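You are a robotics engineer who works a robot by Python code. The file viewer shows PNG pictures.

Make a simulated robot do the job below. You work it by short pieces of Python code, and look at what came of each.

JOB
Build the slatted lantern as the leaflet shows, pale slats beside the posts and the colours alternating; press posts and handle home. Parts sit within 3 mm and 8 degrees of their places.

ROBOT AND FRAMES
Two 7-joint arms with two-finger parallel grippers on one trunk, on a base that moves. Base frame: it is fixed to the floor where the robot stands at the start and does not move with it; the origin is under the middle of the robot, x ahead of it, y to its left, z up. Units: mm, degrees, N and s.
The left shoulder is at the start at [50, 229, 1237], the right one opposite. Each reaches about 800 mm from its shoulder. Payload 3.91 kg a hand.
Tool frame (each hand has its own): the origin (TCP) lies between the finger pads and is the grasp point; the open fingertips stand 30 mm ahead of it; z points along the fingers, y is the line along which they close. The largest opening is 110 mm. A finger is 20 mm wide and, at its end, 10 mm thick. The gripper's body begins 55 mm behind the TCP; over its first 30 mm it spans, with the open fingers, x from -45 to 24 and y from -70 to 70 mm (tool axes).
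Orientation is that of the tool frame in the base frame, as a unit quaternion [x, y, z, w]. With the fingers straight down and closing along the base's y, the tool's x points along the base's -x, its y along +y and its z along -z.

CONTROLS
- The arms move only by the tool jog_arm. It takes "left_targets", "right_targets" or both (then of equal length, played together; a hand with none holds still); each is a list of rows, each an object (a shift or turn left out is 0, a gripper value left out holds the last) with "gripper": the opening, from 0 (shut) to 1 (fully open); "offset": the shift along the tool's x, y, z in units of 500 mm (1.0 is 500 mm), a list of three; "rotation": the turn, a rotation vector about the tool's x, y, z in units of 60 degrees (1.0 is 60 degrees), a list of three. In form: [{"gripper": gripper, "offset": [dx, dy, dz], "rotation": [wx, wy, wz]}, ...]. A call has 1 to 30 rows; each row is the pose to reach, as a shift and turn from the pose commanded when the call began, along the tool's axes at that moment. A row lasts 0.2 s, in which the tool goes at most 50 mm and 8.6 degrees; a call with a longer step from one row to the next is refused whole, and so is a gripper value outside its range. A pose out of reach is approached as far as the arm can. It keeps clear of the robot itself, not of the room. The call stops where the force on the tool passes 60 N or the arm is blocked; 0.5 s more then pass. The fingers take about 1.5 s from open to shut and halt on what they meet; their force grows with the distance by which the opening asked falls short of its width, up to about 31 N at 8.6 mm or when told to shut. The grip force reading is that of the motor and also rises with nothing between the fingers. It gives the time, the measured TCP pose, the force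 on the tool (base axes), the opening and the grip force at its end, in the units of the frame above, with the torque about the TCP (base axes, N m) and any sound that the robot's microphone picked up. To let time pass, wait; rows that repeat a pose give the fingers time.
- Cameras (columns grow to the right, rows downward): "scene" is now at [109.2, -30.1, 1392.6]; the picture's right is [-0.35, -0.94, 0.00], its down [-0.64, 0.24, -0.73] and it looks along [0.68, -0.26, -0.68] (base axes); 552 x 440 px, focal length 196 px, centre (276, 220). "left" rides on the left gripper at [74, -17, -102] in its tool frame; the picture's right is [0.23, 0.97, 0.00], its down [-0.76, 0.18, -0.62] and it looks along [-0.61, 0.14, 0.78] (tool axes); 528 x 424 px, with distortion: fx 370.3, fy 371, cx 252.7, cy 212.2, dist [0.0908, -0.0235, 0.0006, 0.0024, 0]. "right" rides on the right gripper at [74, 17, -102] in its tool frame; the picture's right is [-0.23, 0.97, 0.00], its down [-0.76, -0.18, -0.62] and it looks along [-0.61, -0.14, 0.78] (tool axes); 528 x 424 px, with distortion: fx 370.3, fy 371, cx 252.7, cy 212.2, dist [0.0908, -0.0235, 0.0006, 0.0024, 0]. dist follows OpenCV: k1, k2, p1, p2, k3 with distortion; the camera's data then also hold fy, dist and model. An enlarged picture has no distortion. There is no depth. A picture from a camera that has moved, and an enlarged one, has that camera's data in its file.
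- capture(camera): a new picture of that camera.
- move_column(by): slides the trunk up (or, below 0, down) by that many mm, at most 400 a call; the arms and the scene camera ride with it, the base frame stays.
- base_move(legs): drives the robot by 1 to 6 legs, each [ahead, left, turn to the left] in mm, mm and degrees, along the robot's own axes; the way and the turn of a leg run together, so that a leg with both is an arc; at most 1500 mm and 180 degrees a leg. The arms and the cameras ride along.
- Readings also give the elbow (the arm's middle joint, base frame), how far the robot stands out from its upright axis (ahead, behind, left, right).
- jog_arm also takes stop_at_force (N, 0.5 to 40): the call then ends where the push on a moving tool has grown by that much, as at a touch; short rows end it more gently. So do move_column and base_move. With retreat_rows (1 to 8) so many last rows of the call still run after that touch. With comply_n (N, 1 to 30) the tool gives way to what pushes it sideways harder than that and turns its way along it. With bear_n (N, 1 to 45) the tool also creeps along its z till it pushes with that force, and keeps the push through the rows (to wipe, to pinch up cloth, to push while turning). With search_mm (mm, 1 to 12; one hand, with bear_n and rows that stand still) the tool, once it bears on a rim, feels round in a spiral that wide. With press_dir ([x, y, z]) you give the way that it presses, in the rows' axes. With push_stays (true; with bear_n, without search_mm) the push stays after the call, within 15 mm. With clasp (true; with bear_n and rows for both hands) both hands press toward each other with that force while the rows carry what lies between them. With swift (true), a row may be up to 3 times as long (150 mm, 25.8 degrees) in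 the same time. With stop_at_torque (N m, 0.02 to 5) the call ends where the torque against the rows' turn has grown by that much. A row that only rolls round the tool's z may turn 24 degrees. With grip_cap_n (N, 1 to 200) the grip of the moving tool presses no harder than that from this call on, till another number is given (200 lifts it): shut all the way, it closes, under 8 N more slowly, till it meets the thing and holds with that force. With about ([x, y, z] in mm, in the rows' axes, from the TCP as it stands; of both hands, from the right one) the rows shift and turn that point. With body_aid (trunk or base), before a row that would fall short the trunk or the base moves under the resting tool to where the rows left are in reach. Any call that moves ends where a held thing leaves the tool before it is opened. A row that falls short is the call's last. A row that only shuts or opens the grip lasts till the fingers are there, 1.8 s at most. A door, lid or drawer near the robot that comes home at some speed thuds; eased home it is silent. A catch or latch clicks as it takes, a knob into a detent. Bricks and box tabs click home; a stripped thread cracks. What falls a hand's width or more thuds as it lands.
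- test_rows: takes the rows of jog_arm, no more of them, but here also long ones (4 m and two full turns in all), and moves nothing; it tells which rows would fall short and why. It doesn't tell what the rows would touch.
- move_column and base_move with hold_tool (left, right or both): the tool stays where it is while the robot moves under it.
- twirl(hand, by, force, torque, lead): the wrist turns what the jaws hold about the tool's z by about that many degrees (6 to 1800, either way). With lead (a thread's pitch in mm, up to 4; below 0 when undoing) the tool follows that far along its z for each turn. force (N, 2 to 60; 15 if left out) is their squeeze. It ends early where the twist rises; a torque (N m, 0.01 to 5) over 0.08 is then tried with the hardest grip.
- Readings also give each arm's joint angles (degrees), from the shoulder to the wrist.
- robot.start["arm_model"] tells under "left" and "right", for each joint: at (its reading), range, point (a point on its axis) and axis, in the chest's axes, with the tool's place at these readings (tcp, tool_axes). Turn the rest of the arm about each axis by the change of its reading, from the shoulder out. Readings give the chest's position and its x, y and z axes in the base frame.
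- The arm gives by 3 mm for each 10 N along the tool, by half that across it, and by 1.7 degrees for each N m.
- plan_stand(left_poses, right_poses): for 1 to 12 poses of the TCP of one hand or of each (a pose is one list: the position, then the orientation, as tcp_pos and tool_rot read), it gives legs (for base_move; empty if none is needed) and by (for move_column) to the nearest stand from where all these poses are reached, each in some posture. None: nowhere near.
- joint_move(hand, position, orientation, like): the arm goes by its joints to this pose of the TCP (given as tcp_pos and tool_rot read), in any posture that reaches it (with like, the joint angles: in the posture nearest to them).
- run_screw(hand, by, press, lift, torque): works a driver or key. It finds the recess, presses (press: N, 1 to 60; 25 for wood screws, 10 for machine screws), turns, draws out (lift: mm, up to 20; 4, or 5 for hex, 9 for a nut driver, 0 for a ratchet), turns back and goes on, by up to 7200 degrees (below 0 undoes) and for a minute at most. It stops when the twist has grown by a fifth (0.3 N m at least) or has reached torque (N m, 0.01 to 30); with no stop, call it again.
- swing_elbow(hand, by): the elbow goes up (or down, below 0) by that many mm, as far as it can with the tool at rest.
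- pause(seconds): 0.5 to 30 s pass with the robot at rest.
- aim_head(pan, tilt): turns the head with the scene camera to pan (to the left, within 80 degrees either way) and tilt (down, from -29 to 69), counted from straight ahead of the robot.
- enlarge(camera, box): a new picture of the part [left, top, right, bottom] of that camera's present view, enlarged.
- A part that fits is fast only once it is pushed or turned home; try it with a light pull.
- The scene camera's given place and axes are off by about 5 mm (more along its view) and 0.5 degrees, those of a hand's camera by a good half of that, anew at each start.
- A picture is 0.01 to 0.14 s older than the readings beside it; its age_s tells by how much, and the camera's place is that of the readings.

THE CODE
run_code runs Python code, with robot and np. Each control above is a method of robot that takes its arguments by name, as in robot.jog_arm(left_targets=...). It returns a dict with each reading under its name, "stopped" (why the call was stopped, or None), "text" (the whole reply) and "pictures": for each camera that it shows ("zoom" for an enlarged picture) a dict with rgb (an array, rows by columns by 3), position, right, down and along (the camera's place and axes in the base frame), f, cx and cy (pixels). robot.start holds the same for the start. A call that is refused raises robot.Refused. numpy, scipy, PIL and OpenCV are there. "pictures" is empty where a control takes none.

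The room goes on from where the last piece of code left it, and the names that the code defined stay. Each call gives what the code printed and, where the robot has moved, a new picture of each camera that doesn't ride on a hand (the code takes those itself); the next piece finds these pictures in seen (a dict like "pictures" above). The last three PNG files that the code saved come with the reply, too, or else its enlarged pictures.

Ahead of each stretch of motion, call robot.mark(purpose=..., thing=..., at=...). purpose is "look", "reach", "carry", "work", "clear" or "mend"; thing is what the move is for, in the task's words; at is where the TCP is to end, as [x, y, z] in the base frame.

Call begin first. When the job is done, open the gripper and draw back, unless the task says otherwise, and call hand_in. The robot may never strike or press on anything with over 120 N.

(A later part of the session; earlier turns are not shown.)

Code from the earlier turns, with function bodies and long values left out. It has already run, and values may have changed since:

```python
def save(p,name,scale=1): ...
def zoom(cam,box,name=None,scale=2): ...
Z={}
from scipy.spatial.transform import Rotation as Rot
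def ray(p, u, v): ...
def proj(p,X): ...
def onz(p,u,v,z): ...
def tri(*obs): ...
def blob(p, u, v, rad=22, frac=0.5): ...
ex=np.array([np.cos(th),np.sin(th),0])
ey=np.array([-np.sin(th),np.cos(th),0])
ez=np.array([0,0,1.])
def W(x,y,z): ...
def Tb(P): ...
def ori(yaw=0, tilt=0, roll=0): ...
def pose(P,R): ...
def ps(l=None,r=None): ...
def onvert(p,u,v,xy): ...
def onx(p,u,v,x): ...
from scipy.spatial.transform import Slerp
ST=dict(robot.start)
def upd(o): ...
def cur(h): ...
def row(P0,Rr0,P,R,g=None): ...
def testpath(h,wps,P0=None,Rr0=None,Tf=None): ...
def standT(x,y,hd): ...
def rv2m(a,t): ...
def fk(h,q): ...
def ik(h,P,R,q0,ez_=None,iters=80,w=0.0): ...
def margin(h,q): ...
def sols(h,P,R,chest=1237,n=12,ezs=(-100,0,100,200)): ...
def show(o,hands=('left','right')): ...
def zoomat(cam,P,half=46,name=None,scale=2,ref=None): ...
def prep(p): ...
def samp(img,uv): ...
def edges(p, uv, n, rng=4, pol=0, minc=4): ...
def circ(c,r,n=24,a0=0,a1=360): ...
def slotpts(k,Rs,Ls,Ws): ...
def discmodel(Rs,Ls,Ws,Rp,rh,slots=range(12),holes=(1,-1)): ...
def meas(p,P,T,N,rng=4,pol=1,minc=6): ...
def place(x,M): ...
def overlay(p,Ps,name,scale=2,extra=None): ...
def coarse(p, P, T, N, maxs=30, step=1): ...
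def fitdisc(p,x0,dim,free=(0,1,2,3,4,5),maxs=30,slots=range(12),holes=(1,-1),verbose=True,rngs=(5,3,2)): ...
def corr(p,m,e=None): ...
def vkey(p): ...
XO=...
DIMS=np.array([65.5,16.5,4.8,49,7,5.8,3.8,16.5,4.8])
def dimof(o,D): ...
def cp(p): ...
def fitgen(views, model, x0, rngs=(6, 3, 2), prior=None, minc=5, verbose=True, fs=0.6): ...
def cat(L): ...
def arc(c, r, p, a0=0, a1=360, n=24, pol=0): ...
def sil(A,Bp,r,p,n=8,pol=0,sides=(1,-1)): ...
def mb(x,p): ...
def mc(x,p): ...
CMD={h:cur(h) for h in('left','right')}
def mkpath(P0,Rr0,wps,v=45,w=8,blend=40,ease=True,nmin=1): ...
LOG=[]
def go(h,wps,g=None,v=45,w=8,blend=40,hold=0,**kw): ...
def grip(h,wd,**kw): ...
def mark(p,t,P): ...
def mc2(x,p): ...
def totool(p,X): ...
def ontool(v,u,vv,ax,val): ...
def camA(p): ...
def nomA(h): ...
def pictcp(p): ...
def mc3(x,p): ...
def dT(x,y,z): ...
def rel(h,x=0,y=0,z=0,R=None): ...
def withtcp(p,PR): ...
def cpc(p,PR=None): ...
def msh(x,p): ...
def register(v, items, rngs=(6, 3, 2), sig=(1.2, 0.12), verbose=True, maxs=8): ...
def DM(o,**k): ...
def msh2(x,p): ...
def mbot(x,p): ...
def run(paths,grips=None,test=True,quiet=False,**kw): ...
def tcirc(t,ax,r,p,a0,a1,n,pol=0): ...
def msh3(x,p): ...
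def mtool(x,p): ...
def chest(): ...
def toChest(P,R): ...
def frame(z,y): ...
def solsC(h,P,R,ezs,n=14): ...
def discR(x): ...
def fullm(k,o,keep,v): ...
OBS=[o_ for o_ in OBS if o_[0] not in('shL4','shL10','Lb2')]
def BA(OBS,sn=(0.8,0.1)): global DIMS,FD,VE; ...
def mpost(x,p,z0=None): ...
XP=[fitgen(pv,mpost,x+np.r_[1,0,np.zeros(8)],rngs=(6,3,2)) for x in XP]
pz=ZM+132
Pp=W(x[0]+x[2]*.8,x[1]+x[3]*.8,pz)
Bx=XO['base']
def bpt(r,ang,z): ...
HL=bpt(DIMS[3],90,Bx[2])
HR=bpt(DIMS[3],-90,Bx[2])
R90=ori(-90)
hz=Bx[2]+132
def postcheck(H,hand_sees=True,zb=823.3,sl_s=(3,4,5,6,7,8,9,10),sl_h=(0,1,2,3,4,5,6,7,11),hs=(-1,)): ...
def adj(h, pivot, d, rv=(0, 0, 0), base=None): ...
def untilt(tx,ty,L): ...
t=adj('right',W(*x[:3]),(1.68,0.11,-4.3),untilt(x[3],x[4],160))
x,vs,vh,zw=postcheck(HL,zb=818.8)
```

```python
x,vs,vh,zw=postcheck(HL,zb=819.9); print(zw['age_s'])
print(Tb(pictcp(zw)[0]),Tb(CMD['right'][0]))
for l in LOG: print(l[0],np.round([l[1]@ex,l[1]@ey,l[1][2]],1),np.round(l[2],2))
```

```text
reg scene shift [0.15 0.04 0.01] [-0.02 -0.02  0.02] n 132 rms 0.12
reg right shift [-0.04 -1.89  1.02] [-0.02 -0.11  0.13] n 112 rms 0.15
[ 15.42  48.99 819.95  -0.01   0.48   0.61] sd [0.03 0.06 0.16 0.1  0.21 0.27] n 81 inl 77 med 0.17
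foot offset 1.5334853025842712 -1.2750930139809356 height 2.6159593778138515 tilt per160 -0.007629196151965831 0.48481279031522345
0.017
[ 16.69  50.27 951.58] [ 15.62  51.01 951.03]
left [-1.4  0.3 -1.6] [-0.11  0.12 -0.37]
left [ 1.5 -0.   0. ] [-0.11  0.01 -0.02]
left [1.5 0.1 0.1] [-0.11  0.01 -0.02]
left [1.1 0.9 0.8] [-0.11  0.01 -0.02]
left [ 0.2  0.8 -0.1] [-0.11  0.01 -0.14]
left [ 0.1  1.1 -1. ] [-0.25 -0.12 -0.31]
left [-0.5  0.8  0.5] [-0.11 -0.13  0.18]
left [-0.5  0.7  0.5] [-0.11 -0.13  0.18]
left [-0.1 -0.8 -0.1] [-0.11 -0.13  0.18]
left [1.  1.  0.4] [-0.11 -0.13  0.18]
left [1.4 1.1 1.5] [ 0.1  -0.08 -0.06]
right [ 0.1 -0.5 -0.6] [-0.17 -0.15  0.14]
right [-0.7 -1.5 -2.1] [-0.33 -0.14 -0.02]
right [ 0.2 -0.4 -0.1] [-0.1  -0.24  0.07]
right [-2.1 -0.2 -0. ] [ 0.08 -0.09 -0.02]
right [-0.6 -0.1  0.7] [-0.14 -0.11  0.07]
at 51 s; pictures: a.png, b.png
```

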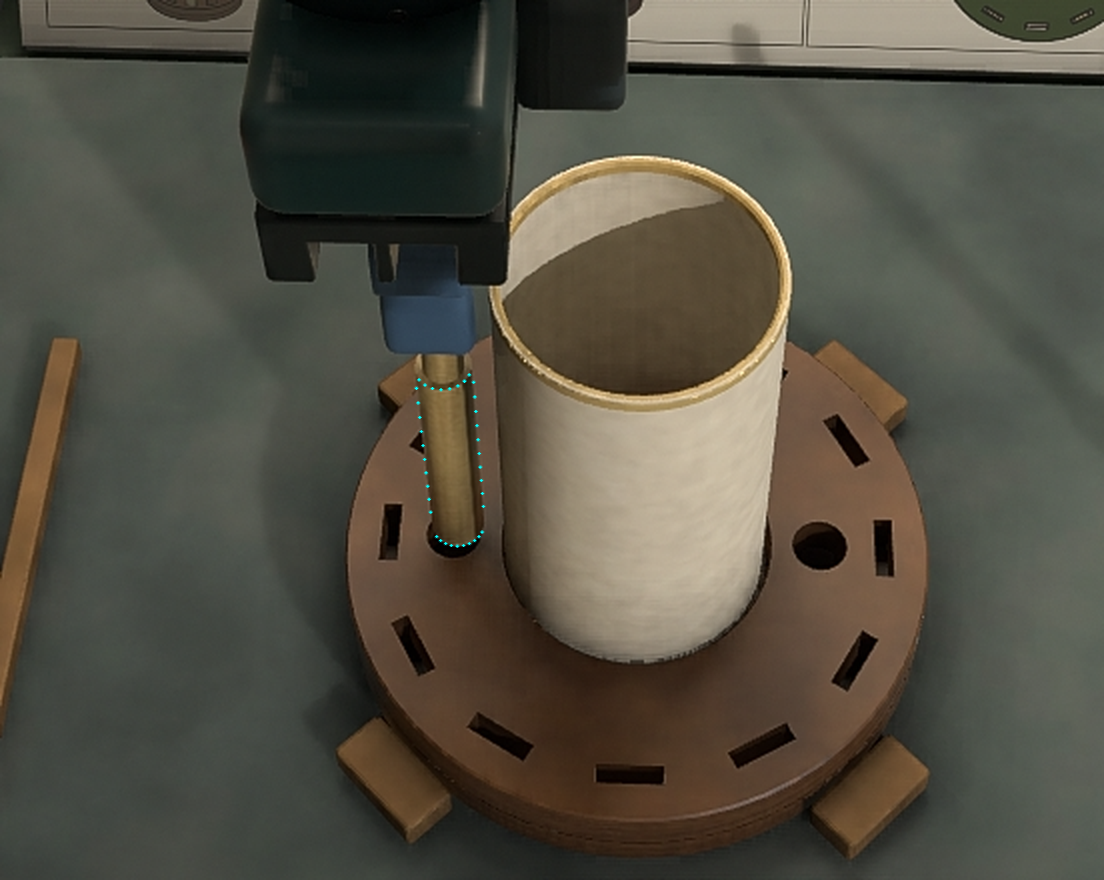

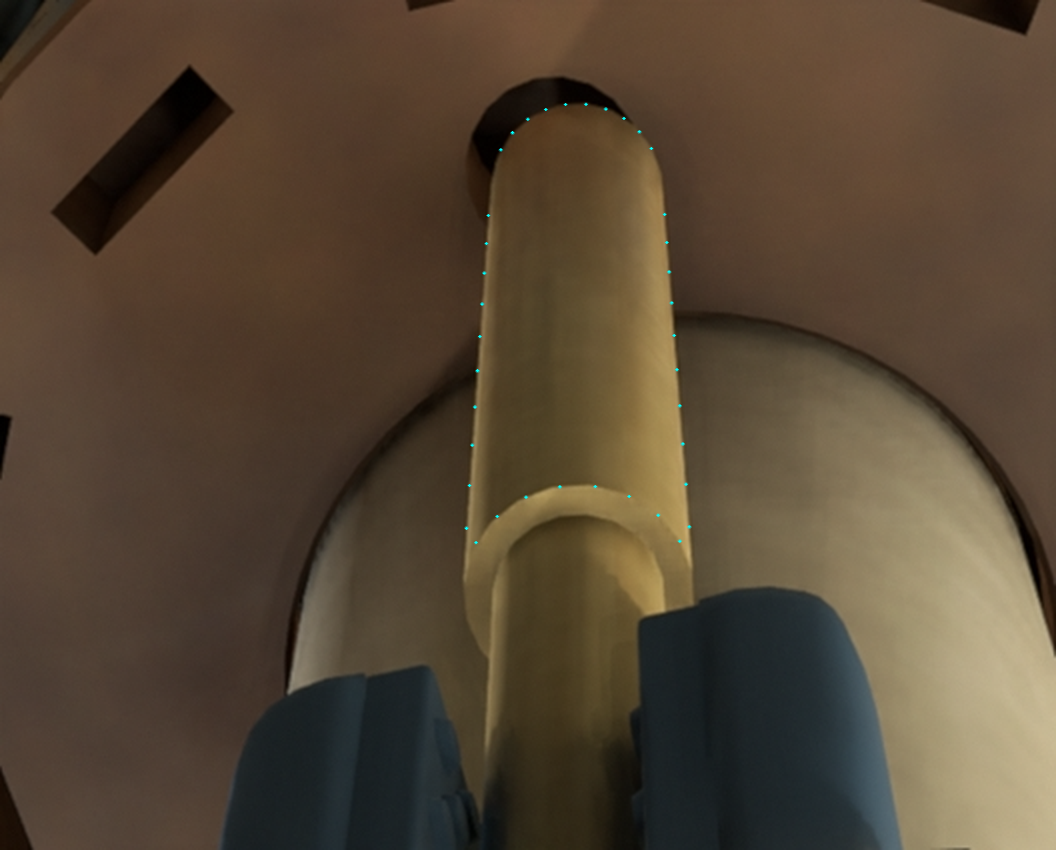

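```python
p=[rel('right',-1.1,0.9,-0.8),rel('right',-1.1,0.9,-2)]+[rel('right',-1.1,0.9,-z) for z in(4,6.5,9.5,13,16.5,20)]
o=run({'right':p},stop_at_force=5)
x,vs,vh,zw=postcheck(HL,zb=Tb(CMD['right'][0])[2]-131.2)
```

```text
t=52.8 stopped=stopped in row 8 (right hand): the force on the tool changed by as much as was asked; the commanded pose now lies on the row's line, as far along as the tool got
 right: T[ 15.2   52.02 936.2 ] F[-0.3 -0.6 -0.1] Tq[0.01 0.01 0.  ] w=9.1 g=30.8 q=[  90.  -11. -112.   71.  -83.   70.  -19.] el=[ -96. -206. 1230.]
 | heard: snap
reg scene shift [-0.15  0.44 -0.06] [-0.    0.05  0.05] n 132 rms 0.14
reg right shift [-0.65 -1.86  0.9 ] [ 0.07 -0.09  0.17] n 112 rms 0.17
[ 13.79  50.15 805.     0.08   0.55   1.5 ] sd [0.06 0.18 0.17 0.18 0.46 2.  ] n 62 inl 60 med 0.16
foot offset -0.09836631581275412 -0.11792839564534319 height -12.32645831444188 tilt per160 0.08114534781463983 0.5523123301473151
at 53 s; pictures: scene, a.png, b.png
```

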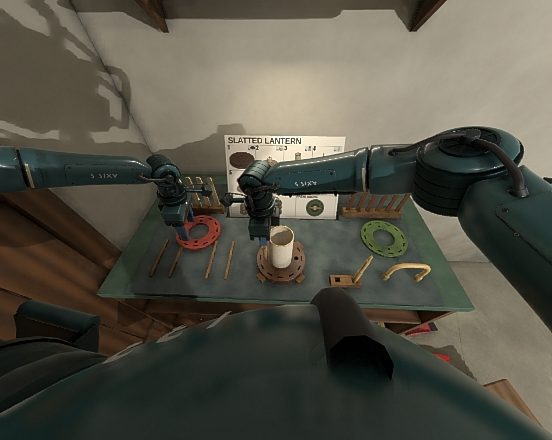

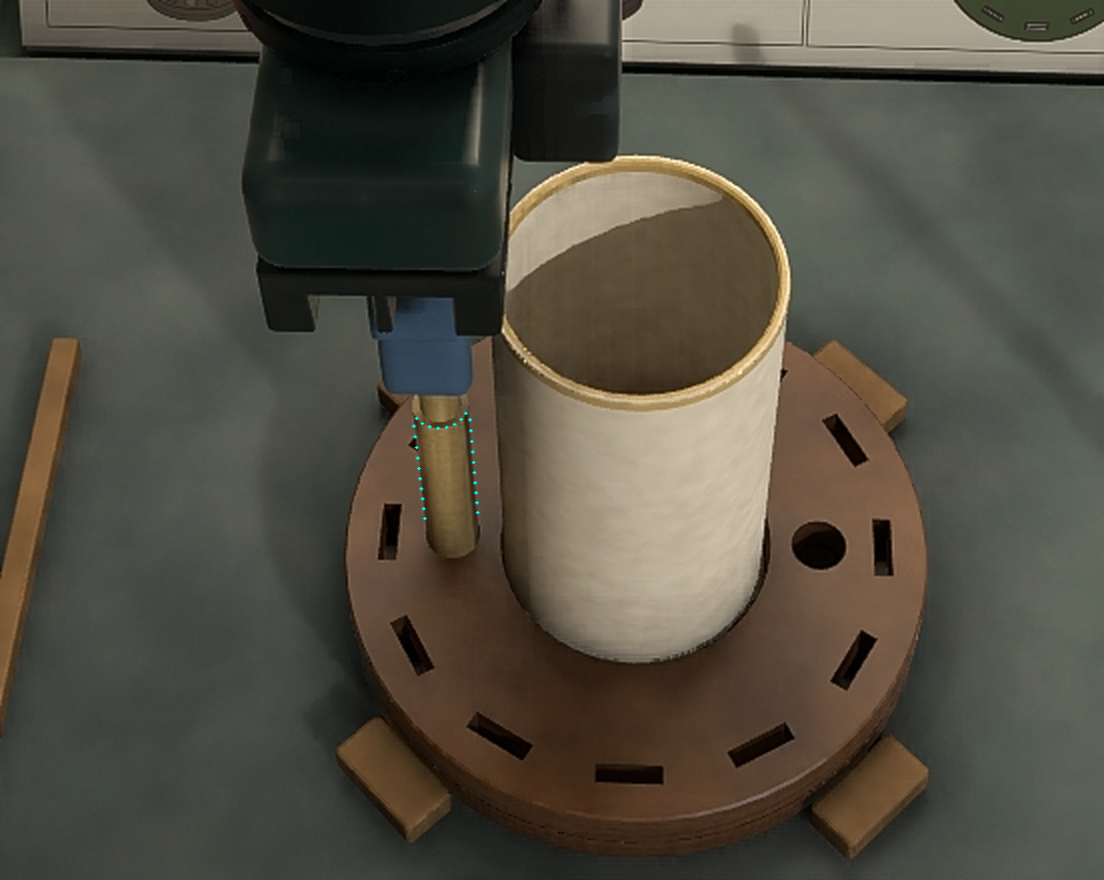

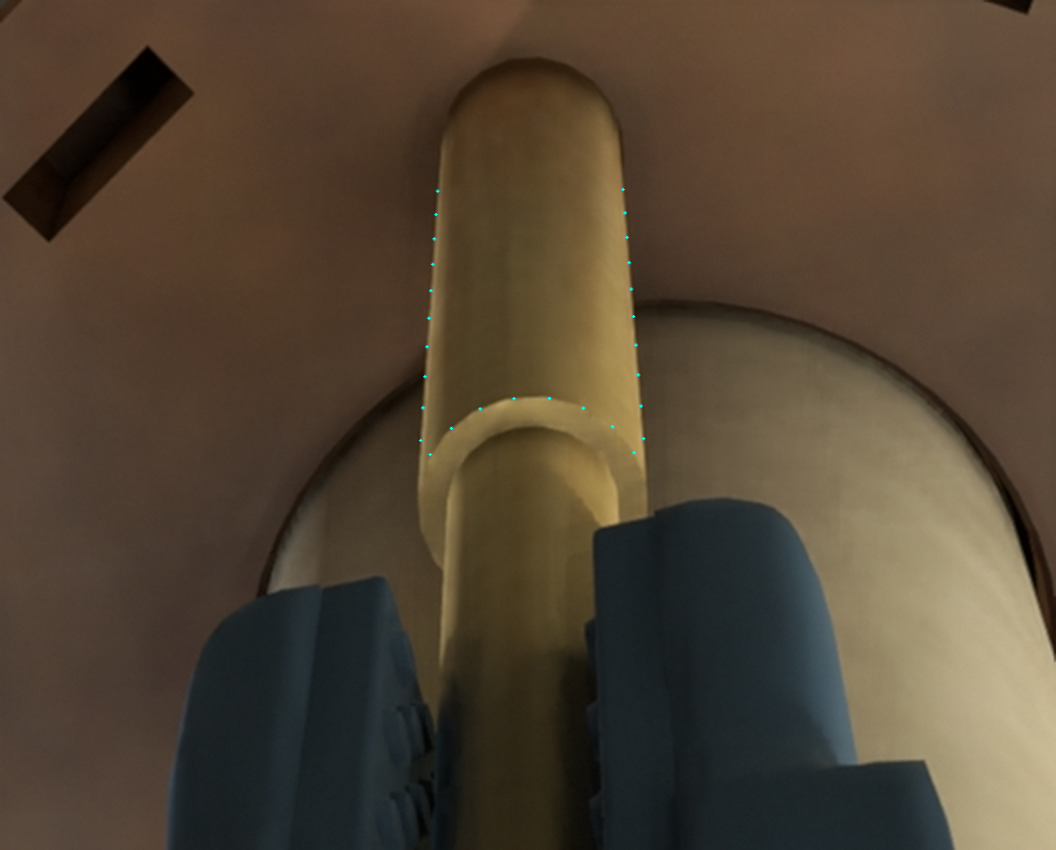

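```python
mark('work','first post',CMD['right'][0])
c1=CMD['right']
p=[rel('right',0,0,-z) for z in(2,4,6,7.5,7.5)]
o=run({'right':p},quiet=False)
x,vs,vh,zw=postcheck(HL,zb=805)
p=[(c1[0]+dT(0,0,z),c1[1]) for z in(-3,0,0.8,1.6,1.6,1.6)]
o=run({'right':p})
x,vs,vh,zw=postcheck(HL,zb=805)
```

```text
err right [0.85 0.33 7.5 ] [-0.14 -0.11 -0.02]
t=53.9 stopped=None
 right: T[ 15.37  52.24 936.2 ] F[-1.3 -1.9 17.7] Tq[-0.1   0.17  0.02] w=9.1 g=31.2 q=[  90.  -11. -112.   71.  -83.   70.  -19.] el=[ -96. -207. 1228.]
reg scene shift [-0.16 -0.06 -0.08] [ 0.01 -0.    0.06] n 132 rms 0.17
reg right shift [-0.25 -1.45  8.27] [-0.02 -0.12  0.23] n 112 rms 0.15
[ 13.82  50.17 804.95   0.39   0.78   1.5 ] sd [0.06 0.18 0.16 0.18 0.46 2.  ] n 62 inl 60 med 0.19
foot offset -0.0630986639379465 -0.09398758956651676 height -12.376577446653982 tilt per160 0.38653908268012066 0.782104203553482
 err right [ 0.79  0.02 -1.5 ] [-0.06 -0.04  0.14]
t=55.2 stopped=None
 right: T[ 15.31  51.93 936.3 ] F[-0.3 -0.4 -2.9] Tq[ 0.04  0.02 -0.03] w=9.1 g=30.9 q=[  90.  -11. -112.   71.  -83.   70.  -19.] el=[ -97. -211. 1229.]
 left_mean force: [0.3, -0.39, -0.11]
 right_mean force: [-0.15, -0.19, -2.53]
reg scene shift [-0.25  0.5  -0.07] [0.01 0.05 0.01] n 132 rms 0.15
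reg right shift [-0.34 -1.74 -0.78] [ 0.03 -0.14  0.16] n 112 rms 0.15
[ 13.81  50.2  804.94   0.27   0.51   1.5 ] sd [0.06 0.18 0.17 0.18 0.45 2.  ] n 62 inl 60 med 0.17
foot offset -0.07395775166954621 -0.07195201784672633 height -12.38819876363641 tilt per160 0.2656518964467363 0.5105166175812046
at 55 s; pictures: scene, a.png, b.png
```

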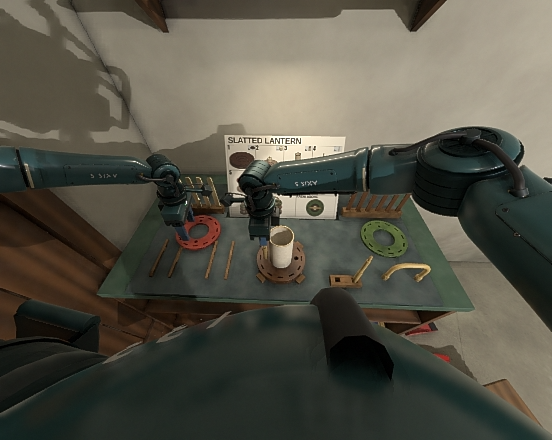

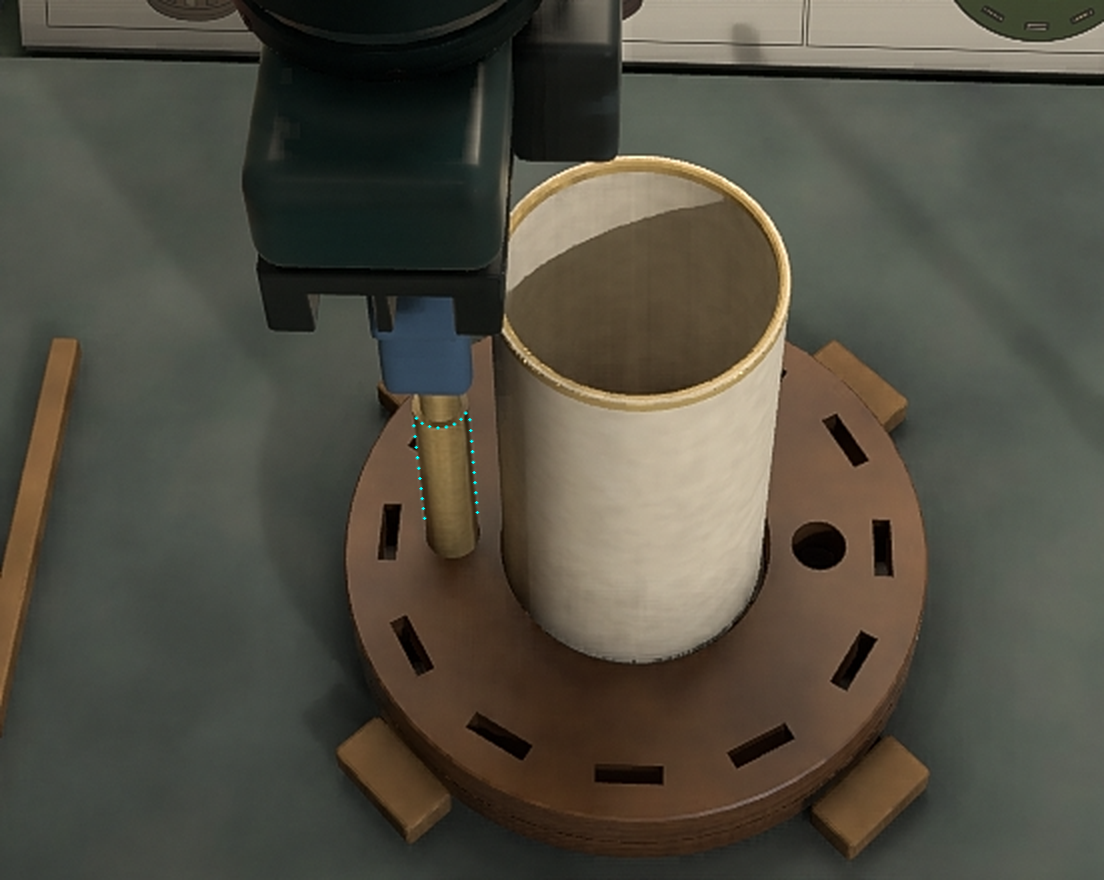

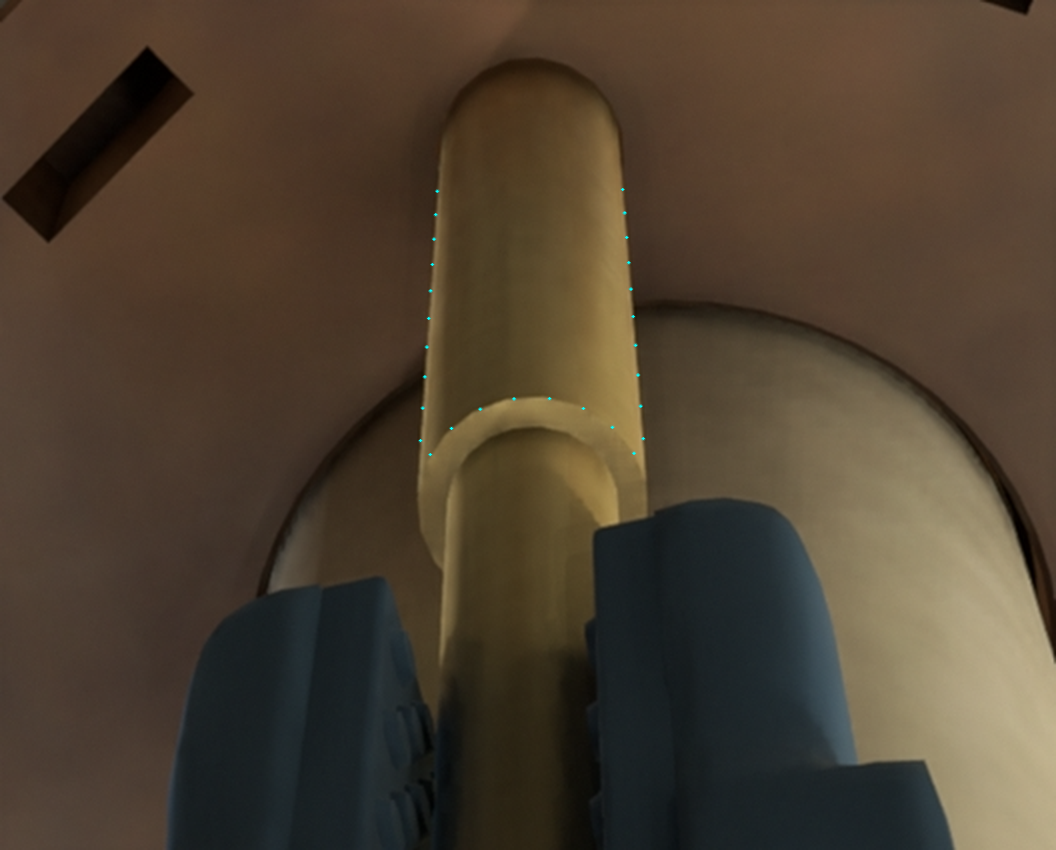

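```python
mark('clear','first post',CMD['right'][0]+dT(0,0,70))
o=run({'right':[rel('right',0,0,-1.2)]*2},{'right':28},quiet=True,test=False)
# the readings showed the right hand about 1.4 mm to the right of my bookkeeping
CMD['right']=(CMD['right'][0]+dT(-0.3,-1.2,0),CMD['right'][1])
Pp=W(-52.6,-218.2,pz)
mark('reach','second post',Pp)
P0=CMD['right'][0]
o=go('right',[(W(*Tb(P0)[:2],1020),R90,32),(W(-52.6,-218.2,1020),R90),(Pp,R90,30)],g=30,blend=18)
Z['Rp4']=zoomat('right',Pp+dT(0,0,-40),half=170,name='b.png')
vv=cpc(Z['Rp4']); x=fitgen([vv],mpost,XP[1],rngs=(10,4,2),prior=[3,3,.3,.3,.1,.1,.1,.05,.05,.05]); print(Tb(Pp))
Z['base13']=zoomat('scene',W(13,2,880),name='a.png')
```

```text
err right [ 1.22  0.95 -0.5 ] [0.   0.   0.23]
t=59.0 stopped=None
 right: T[ -51.38 -217.25  926.9 ] F[ 0.6  0.  -1.3] Tq[ 0.04  0.01 -0.03] w=30.1 g=0.1 q=[  94.   38. -119.  112.  -97.   64.  -26.] el=[-186. -453. 1250.]
[ -52.55 -218.67    0.18    1.54   76.58  138.45  160.18    7.02    5.01    3.4 ] sd [0.08 0.24 0.11 0.3  0.1  0.12 0.09 0.04 0.04 0.04] n 68 inl 63 med 0.16
[ -52.6 -218.2  927.4]
at 59 s; pictures: scene, b.png, a.png
```

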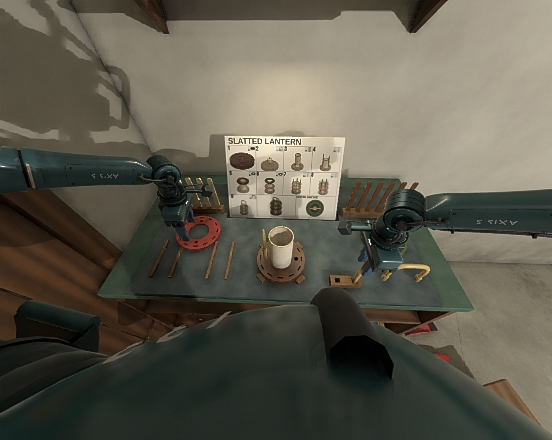

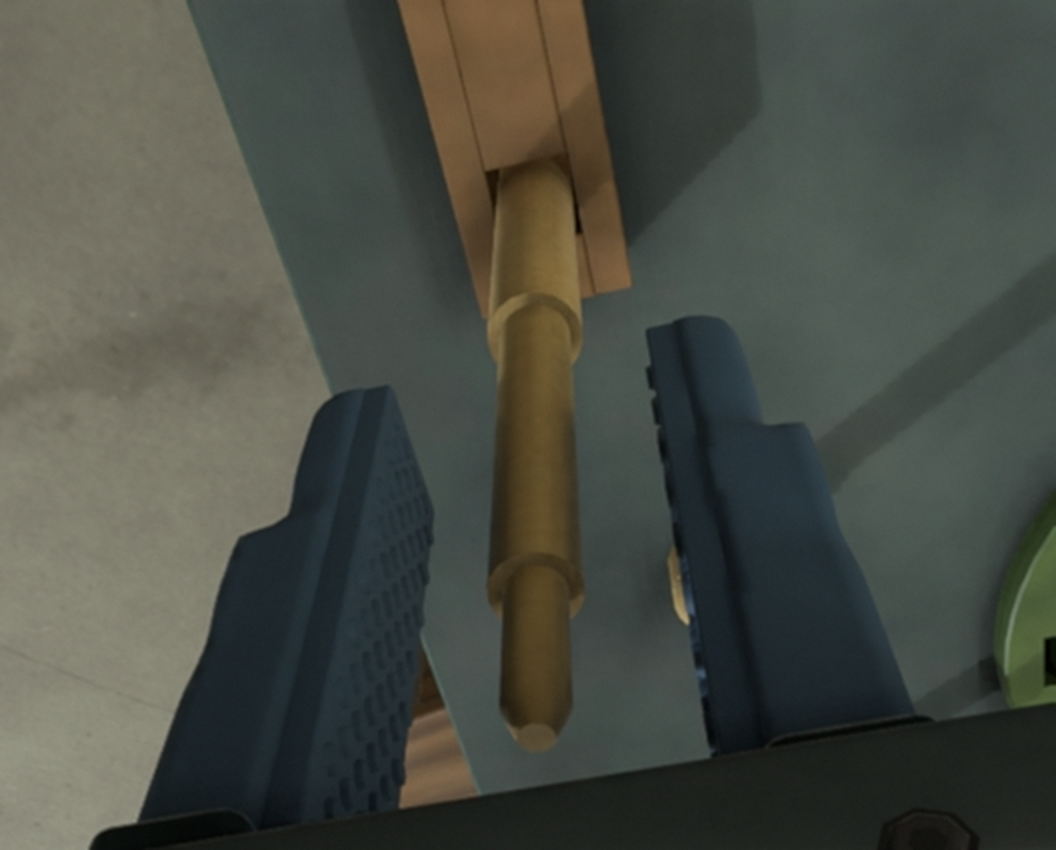

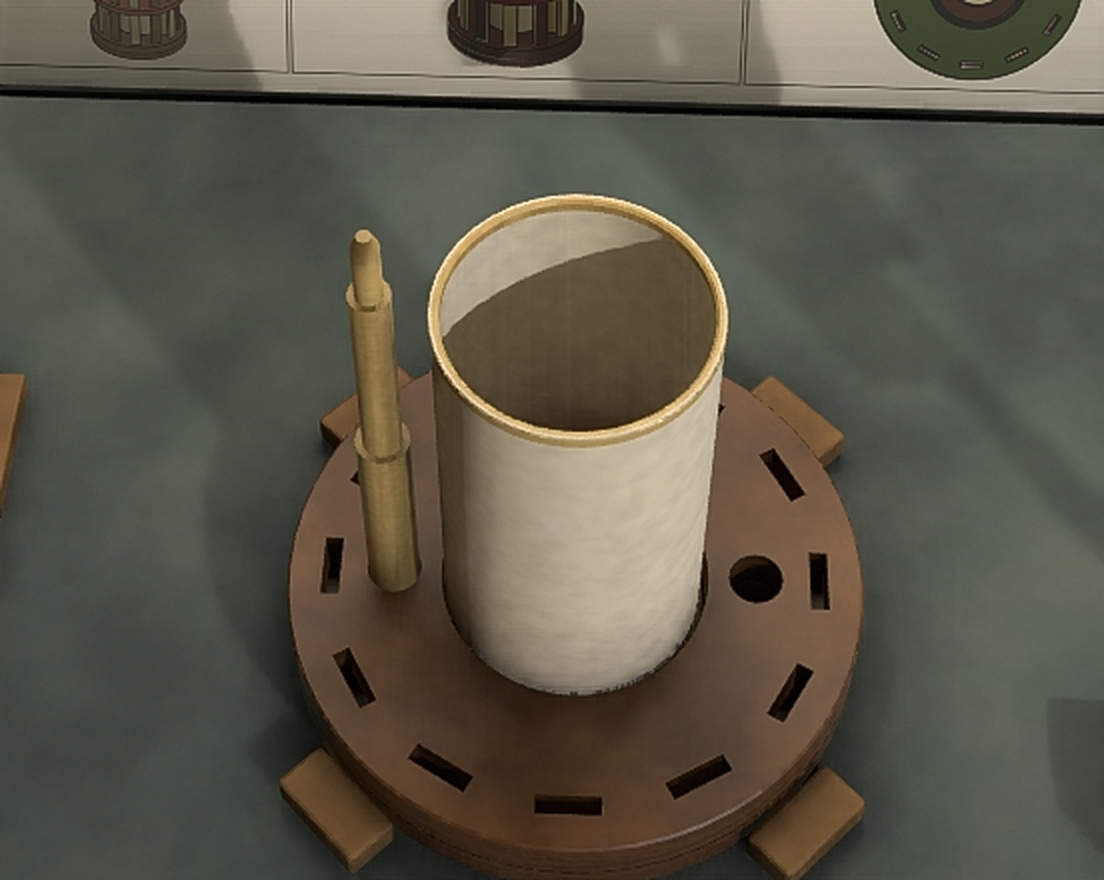

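```python
o=grip('right',0,quiet=True); print(ST['right_gripper_width'])
assert 7<ST['right_gripper_width']<12
mark('carry','second post',HR+dT(0,0,132-12))
o=go('right',[(Pp+dT(0,0,55),R90,28),(HR+dT(0,-8,132+36),R90),(HR+dT(0,0,132+18),R90,18),(HR+dT(0,0,132+3.5),R90,10)],blend=20)
x,vs,vh,zw=postcheck(HR,hand_sees=False,zb=820.8,sl_s=(3,4,5,6,7,8,9),sl_h=(0,1,5,6,7,11),hs=())
save(zw,'c.png',2)
```

```text
9.2
 err right [0.36 1.18 0.07] [0.   0.   0.23]
t=62.1 stopped=None
 right: T[ 13.73 -46.45 952.9 ] F[ 0.4 -0.3  0.1] Tq[-0.03 -0.01 -0.01] w=9.2 g=31.0 q=[  93.    7. -110.   88.  -86.   70.  -20.] el=[-103. -302. 1247.]
reg scene shift [ 0.15 -0.04 -0.  ] [-0.03 -0.01 -0.01] n 98 rms 0.15
reg right shift [-0.06 -0.74  0.33] [-0.03  0.    0.01] n 9 rms 0.28
[ 13.43 -48.52 823.12  -3.39   0.6   -2.2 ] sd [0.23 0.12 0.23 0.43 0.42 0.5 ] n 54 inl 46 med 0.21
foot offset 0.056588479320723195 -0.8969300685907413 height 5.786988399586107 tilt per160 -3.394263673338262 0.6001570998872764
at 62 s; pictures: scene, a.png, b.png, c.png
```

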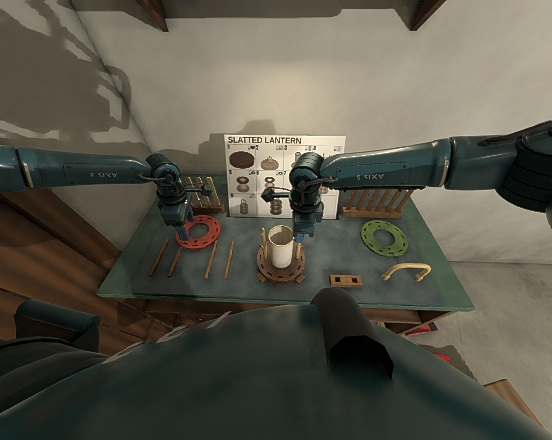

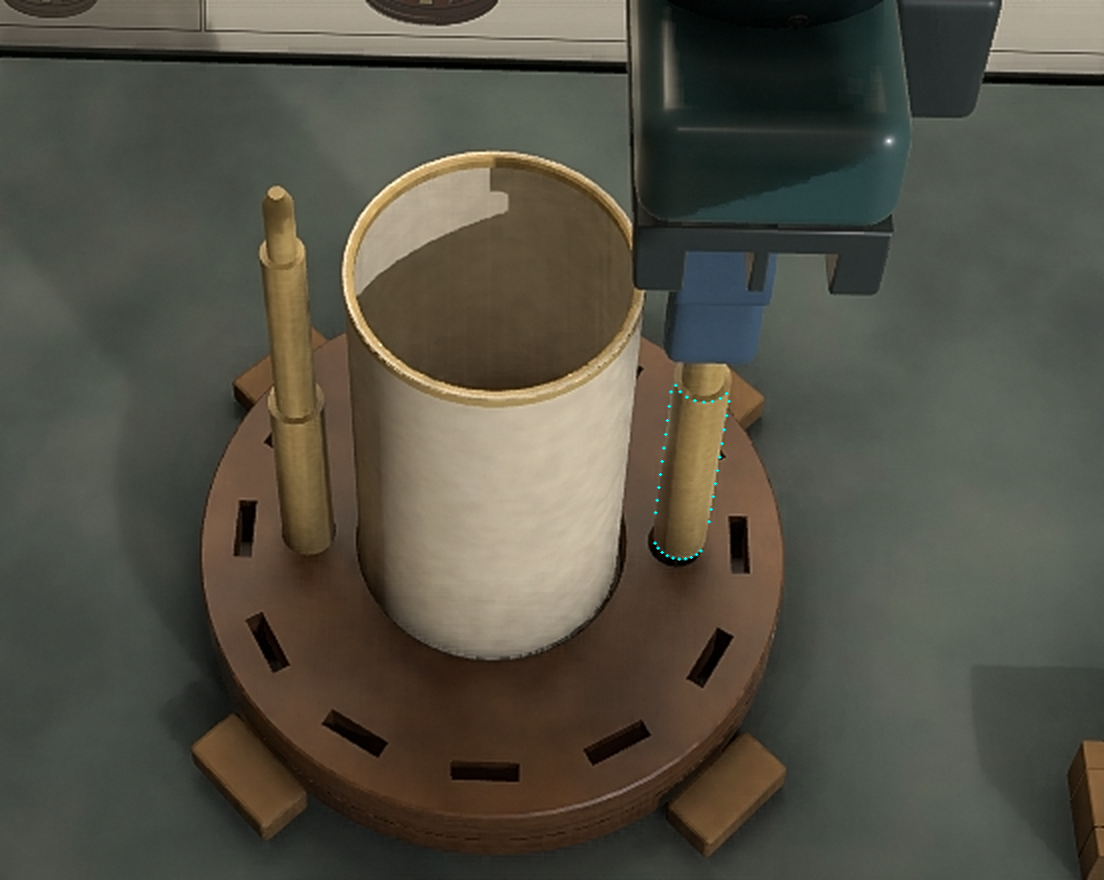

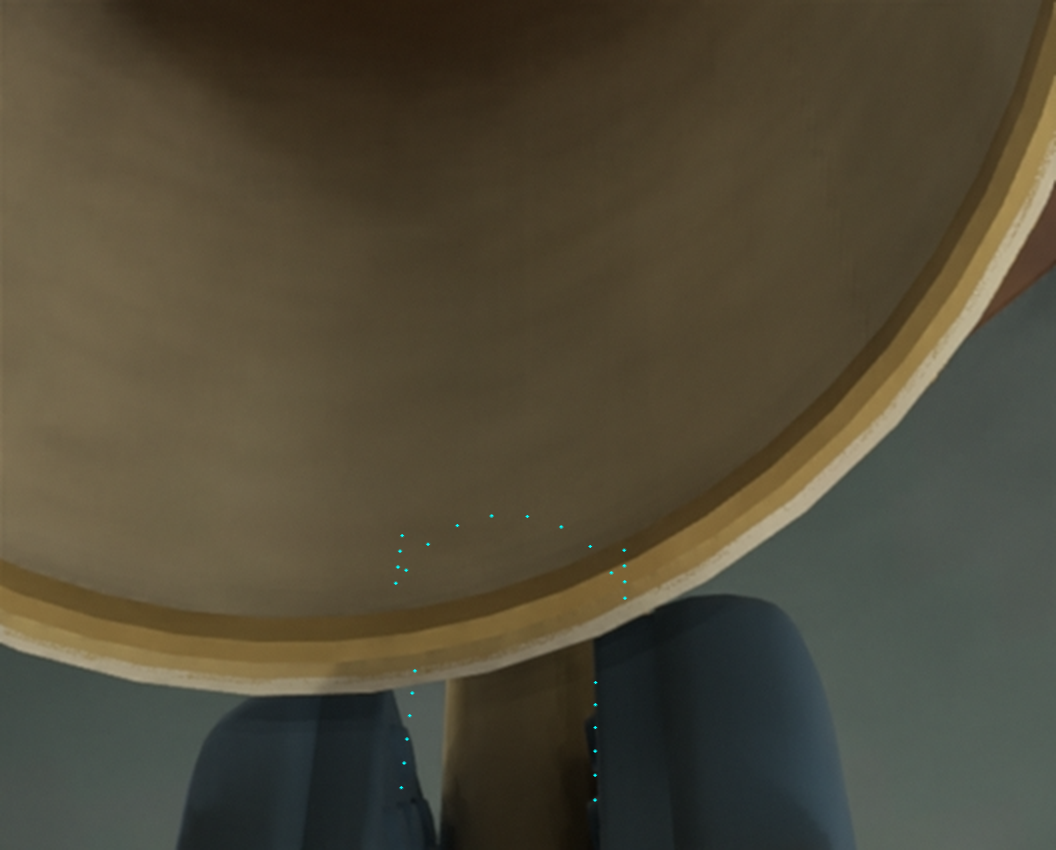

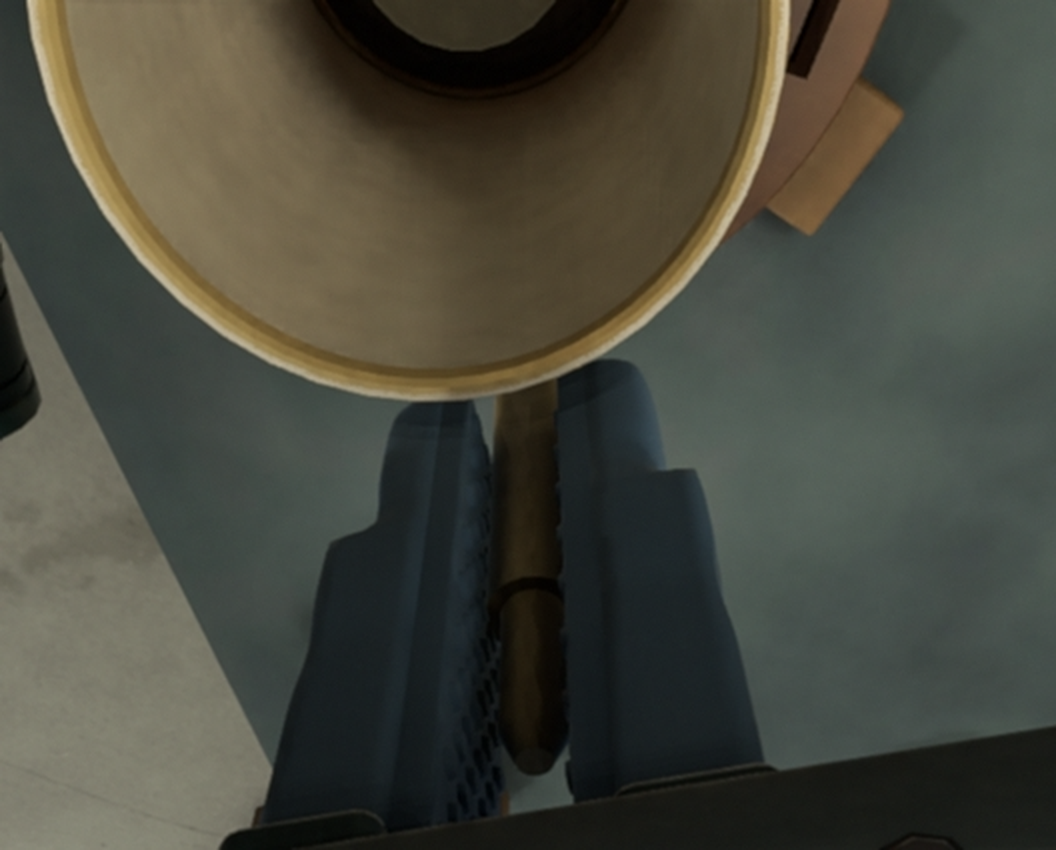

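```python
def postcheck2(H,zb):
    zs=zoomat('scene',W(13,Tb(H)[1]*0.4,860)); vs=register(cp(zs),[(XO['base'],DM('base',slots=(3,4,5,6,7,8,9),holes=()))])
    def mp(x,p):
        b=W(x[0],x[1],x[2]); ax=dT(x[3]/160,x[4]/160,1); ax/=np.linalg.norm(ax); A=lambda s:b+s*ax
        L=[arc(A(76.6),7.03,p,-60,60,8),sil(A(max(8,Bx[2]+10-x[2])),A(68),7.03,p,n=14)]
        if zb>818: L+=[arc(A(0.65),7.03,p,-60,60,12,-1)]
        return cat(L)
    h=Tb(H); x=fitgen([vs],mp,[h[0],h[1],zb,0,0],rngs=(6,3,2),prior=[5,5,0.4,0.4,3]); overlay(vs,[mp(x,vs)[0]],'a.png')
    print('foot offset',x[0]-h[0],x[1]-h[1],'height',x[2]-h[2],'tilt per160',x[3],x[4]); return x,vs
print(Tb(pictcp(zw)[0]))
x,vs=postcheck2(HR,821.2)
```

```text
[ 13.59 -46.96 954.01]
reg scene shift [ 0.18 -0.06  0.02] [-0.03 -0.01 -0.01] n 98 rms 0.15
[ 13.04 -48.4  821.11   0.07  -0.16] sd [0.26 0.11 0.42 0.29 0.43] n 53 inl 45 med 0.25
foot offset -0.3333083226229743 -0.7694996681534718 height 3.7811157012089325 tilt per160 0.07311379698515688 -0.15652106043804126
at 62 s; pictures: a.png
```

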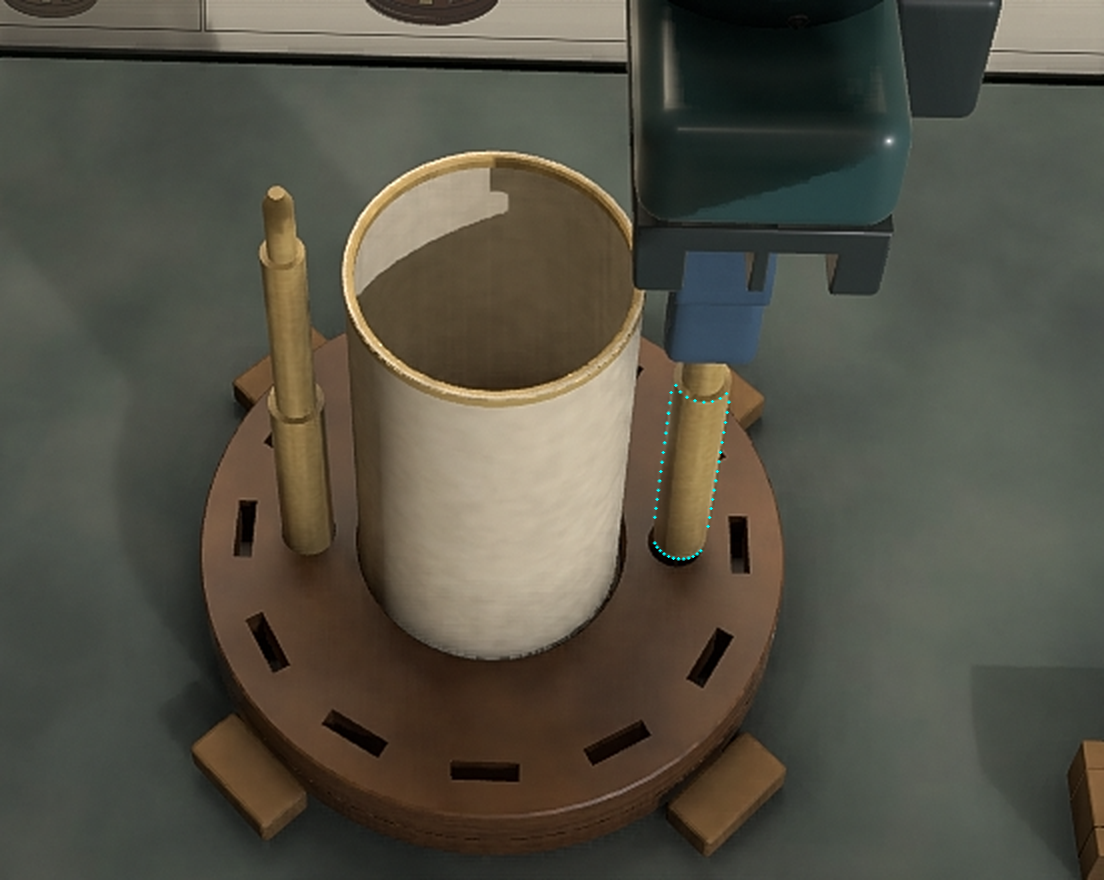

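```python
p=[rel('right',0.25,0.6,-1.5),rel('right',0.3,0.65,-3)]+[rel('right',0.3,0.65,-z) for z in(5,7.5,10.5,14,17.5,21)]
o=run({'right':p},stop_at_force=5)
x,vs=postcheck2(HR,Tb(CMD['right'][0])[2]-131.5)
```

```text
t=64.3 stopped=stopped in row 8 (right hand): the force on the tool changed by as much as was asked; the commanded pose now lies on the row's line, as far along as the tool got
 right: T[ 14.56 -45.03 938.  ] F[-0.6 -0.1  0.5] Tq[-0.03 -0.01  0.02] w=9.2 g=31.1 q=[  91.    6. -112.   86.  -88.   68.  -20.] el=[-101. -300. 1241.]
 | heard: snap
reg scene shift [-0.24 -0.77 -0.07] [ 0.02 -0.07  0.01] n 98 rms 0.15
[ 12.53 -47.55 806.36  -0.04  -0.09] sd [0.37 0.23 0.45 0.4  0.7 ] n 41 inl 38 med 0.37
foot offset -0.8461720509385806 0.0750573073820533 height -10.967872391835613 tilt per160 -0.04264126814831408 -0.09460841957022126
at 64 s; pictures: scene, a.png
```

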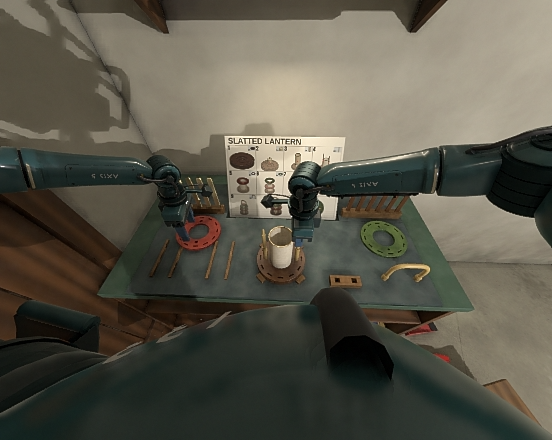

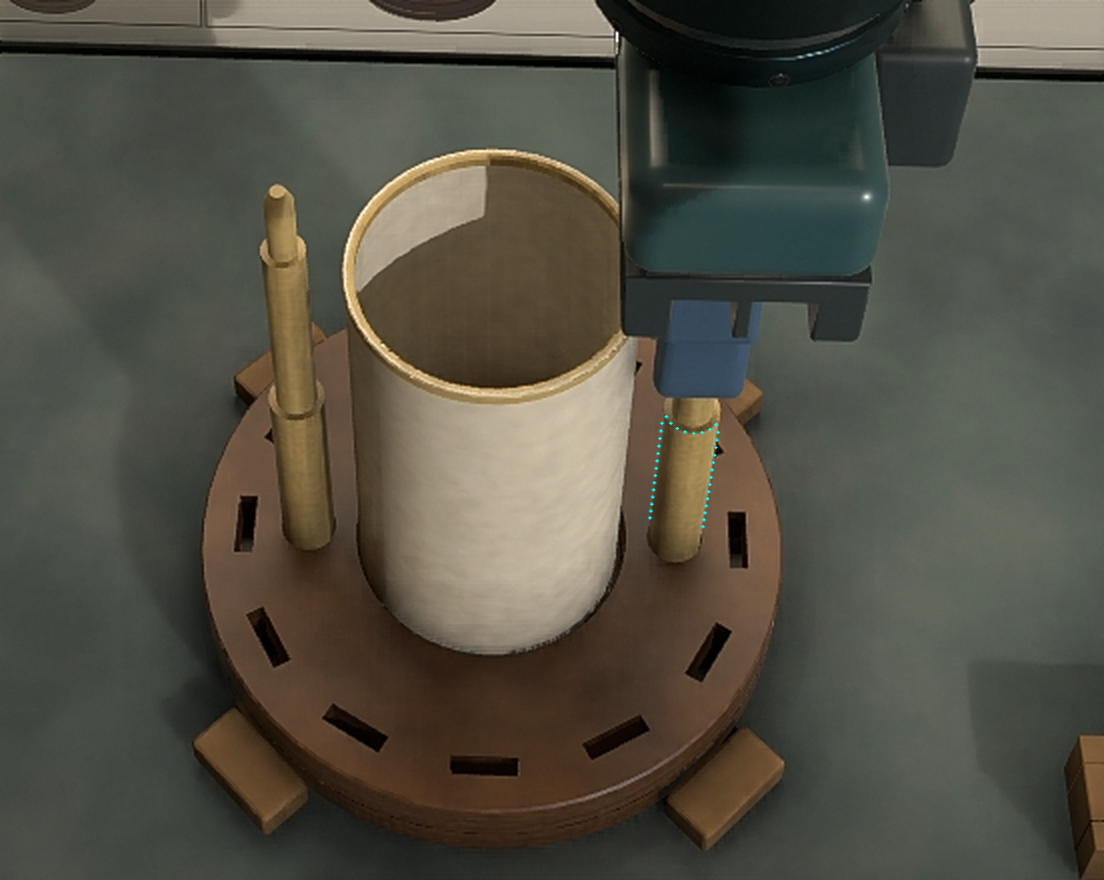

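```python
mark('work','second post',CMD['right'][0])
c1=(CMD['right'][0]+dT(0,0,-0.7),CMD['right'][1])
o=run({'right':[(c1[0]+dT(0,0,-z),c1[1]) for z in(2,4,6,7.5,7.5)]})
o=run({'right':[(c1[0]+dT(0,0,z),c1[1]) for z in(-3,0,0.8,1.6,1.6,1.6)]})
x,vs=postcheck2(HR,805)
Bc=W(Bx[0],Bx[1],0)
def azd(az): return dT(np.cos(np.radians(az)),np.sin(np.radians(az)),0)
P0=CMD['right'][0]
for az in(40,50,60,70):
  for sg in(-1,1):
    Rp=frame(azd(az),sg*ez)
    wps=[(P0+dT(0,0,75),R90),(Bc-150*azd(az)+ez*985,Rp),(Bc-150*azd(az)+ez*945,Rp),(Bc-80*azd(az)+ez*945,Rp),(Bc-80*azd(az)+ez*885,Rp),(Bc-125*azd(az)+ez*885,Rp),(W(-40,-220,990),Slerp([0,1],Rot.concatenate([Rp,ori(-88)]))(0.5)),(W(58,-363,900),ori(-88)),(W(58,-363,828),ori(-88))]
    print(az,sg,round(np.degrees((R90.inv()*Rp).magnitude())),testpath('right',wps,*CMD['right']))
```

```text
err right [1.06 2.17 8.1 ] [-0.25 -0.07 -0.02]
t=65.3 stopped=None
 right: T[ 14.73 -44.81 937.9 ] F[-1.5 -2.  14.4] Tq[-0.12  0.15  0.  ] w=9.2 g=30.7 q=[  91.    6. -112.   86.  -88.   68.  -21.] el=[-104. -300. 1239.]
 err right [ 1.02  1.66 -0.8 ] [-0.16  0.01  0.07]
t=66.6 stopped=None
 right: T[ 14.7  -45.32 938.1 ] F[ 0.6  0.3 -2.7] Tq[ 0.02 -0.01  0.  ] w=9.2 g=30.9 q=[  91.    6. -112.   86.  -88.   68.  -20.] el=[-103. -302. 1241.]
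 left_mean force: [-0.09, 0.24, -0.05]
 right_mean force: [0.17, 0.36, -2.48]
reg scene shift [-0.3   0.18 -0.15] [0.01 0.02 0.02] n 98 rms 0.16
[ 13.54 -47.78 804.87  -0.04  -0.01] sd [0.36 0.23 0.45 0.4  0.7 ] n 41 inl 40 med 0.3
foot offset 0.16839766514608456 -0.15551289537029334 height -12.461857709087894 tilt per160 -0.03616172642732139 -0.008569486057775974
40 -1 152 every row is in reach
40 1 97 right hand would fall short: row 2, 3, 4, 5, 6, 7 (row 2: joint 5 at its end (1 is at the shoulder); short by 58.0 mm and 44.0 degrees; another posture of the arm reaches the last pose; with body_aid the robot looks for a place from which the rows are in reach)
50 -1 145 every row is in reach
50 1 100 every row is in reach
60 -1 139 every row is in reach
60 1 104 every row is in reach
70 -1 132 every row is in reach
70 1 109 every row is in reach
at 67 s; pictures: scene, a.png
```

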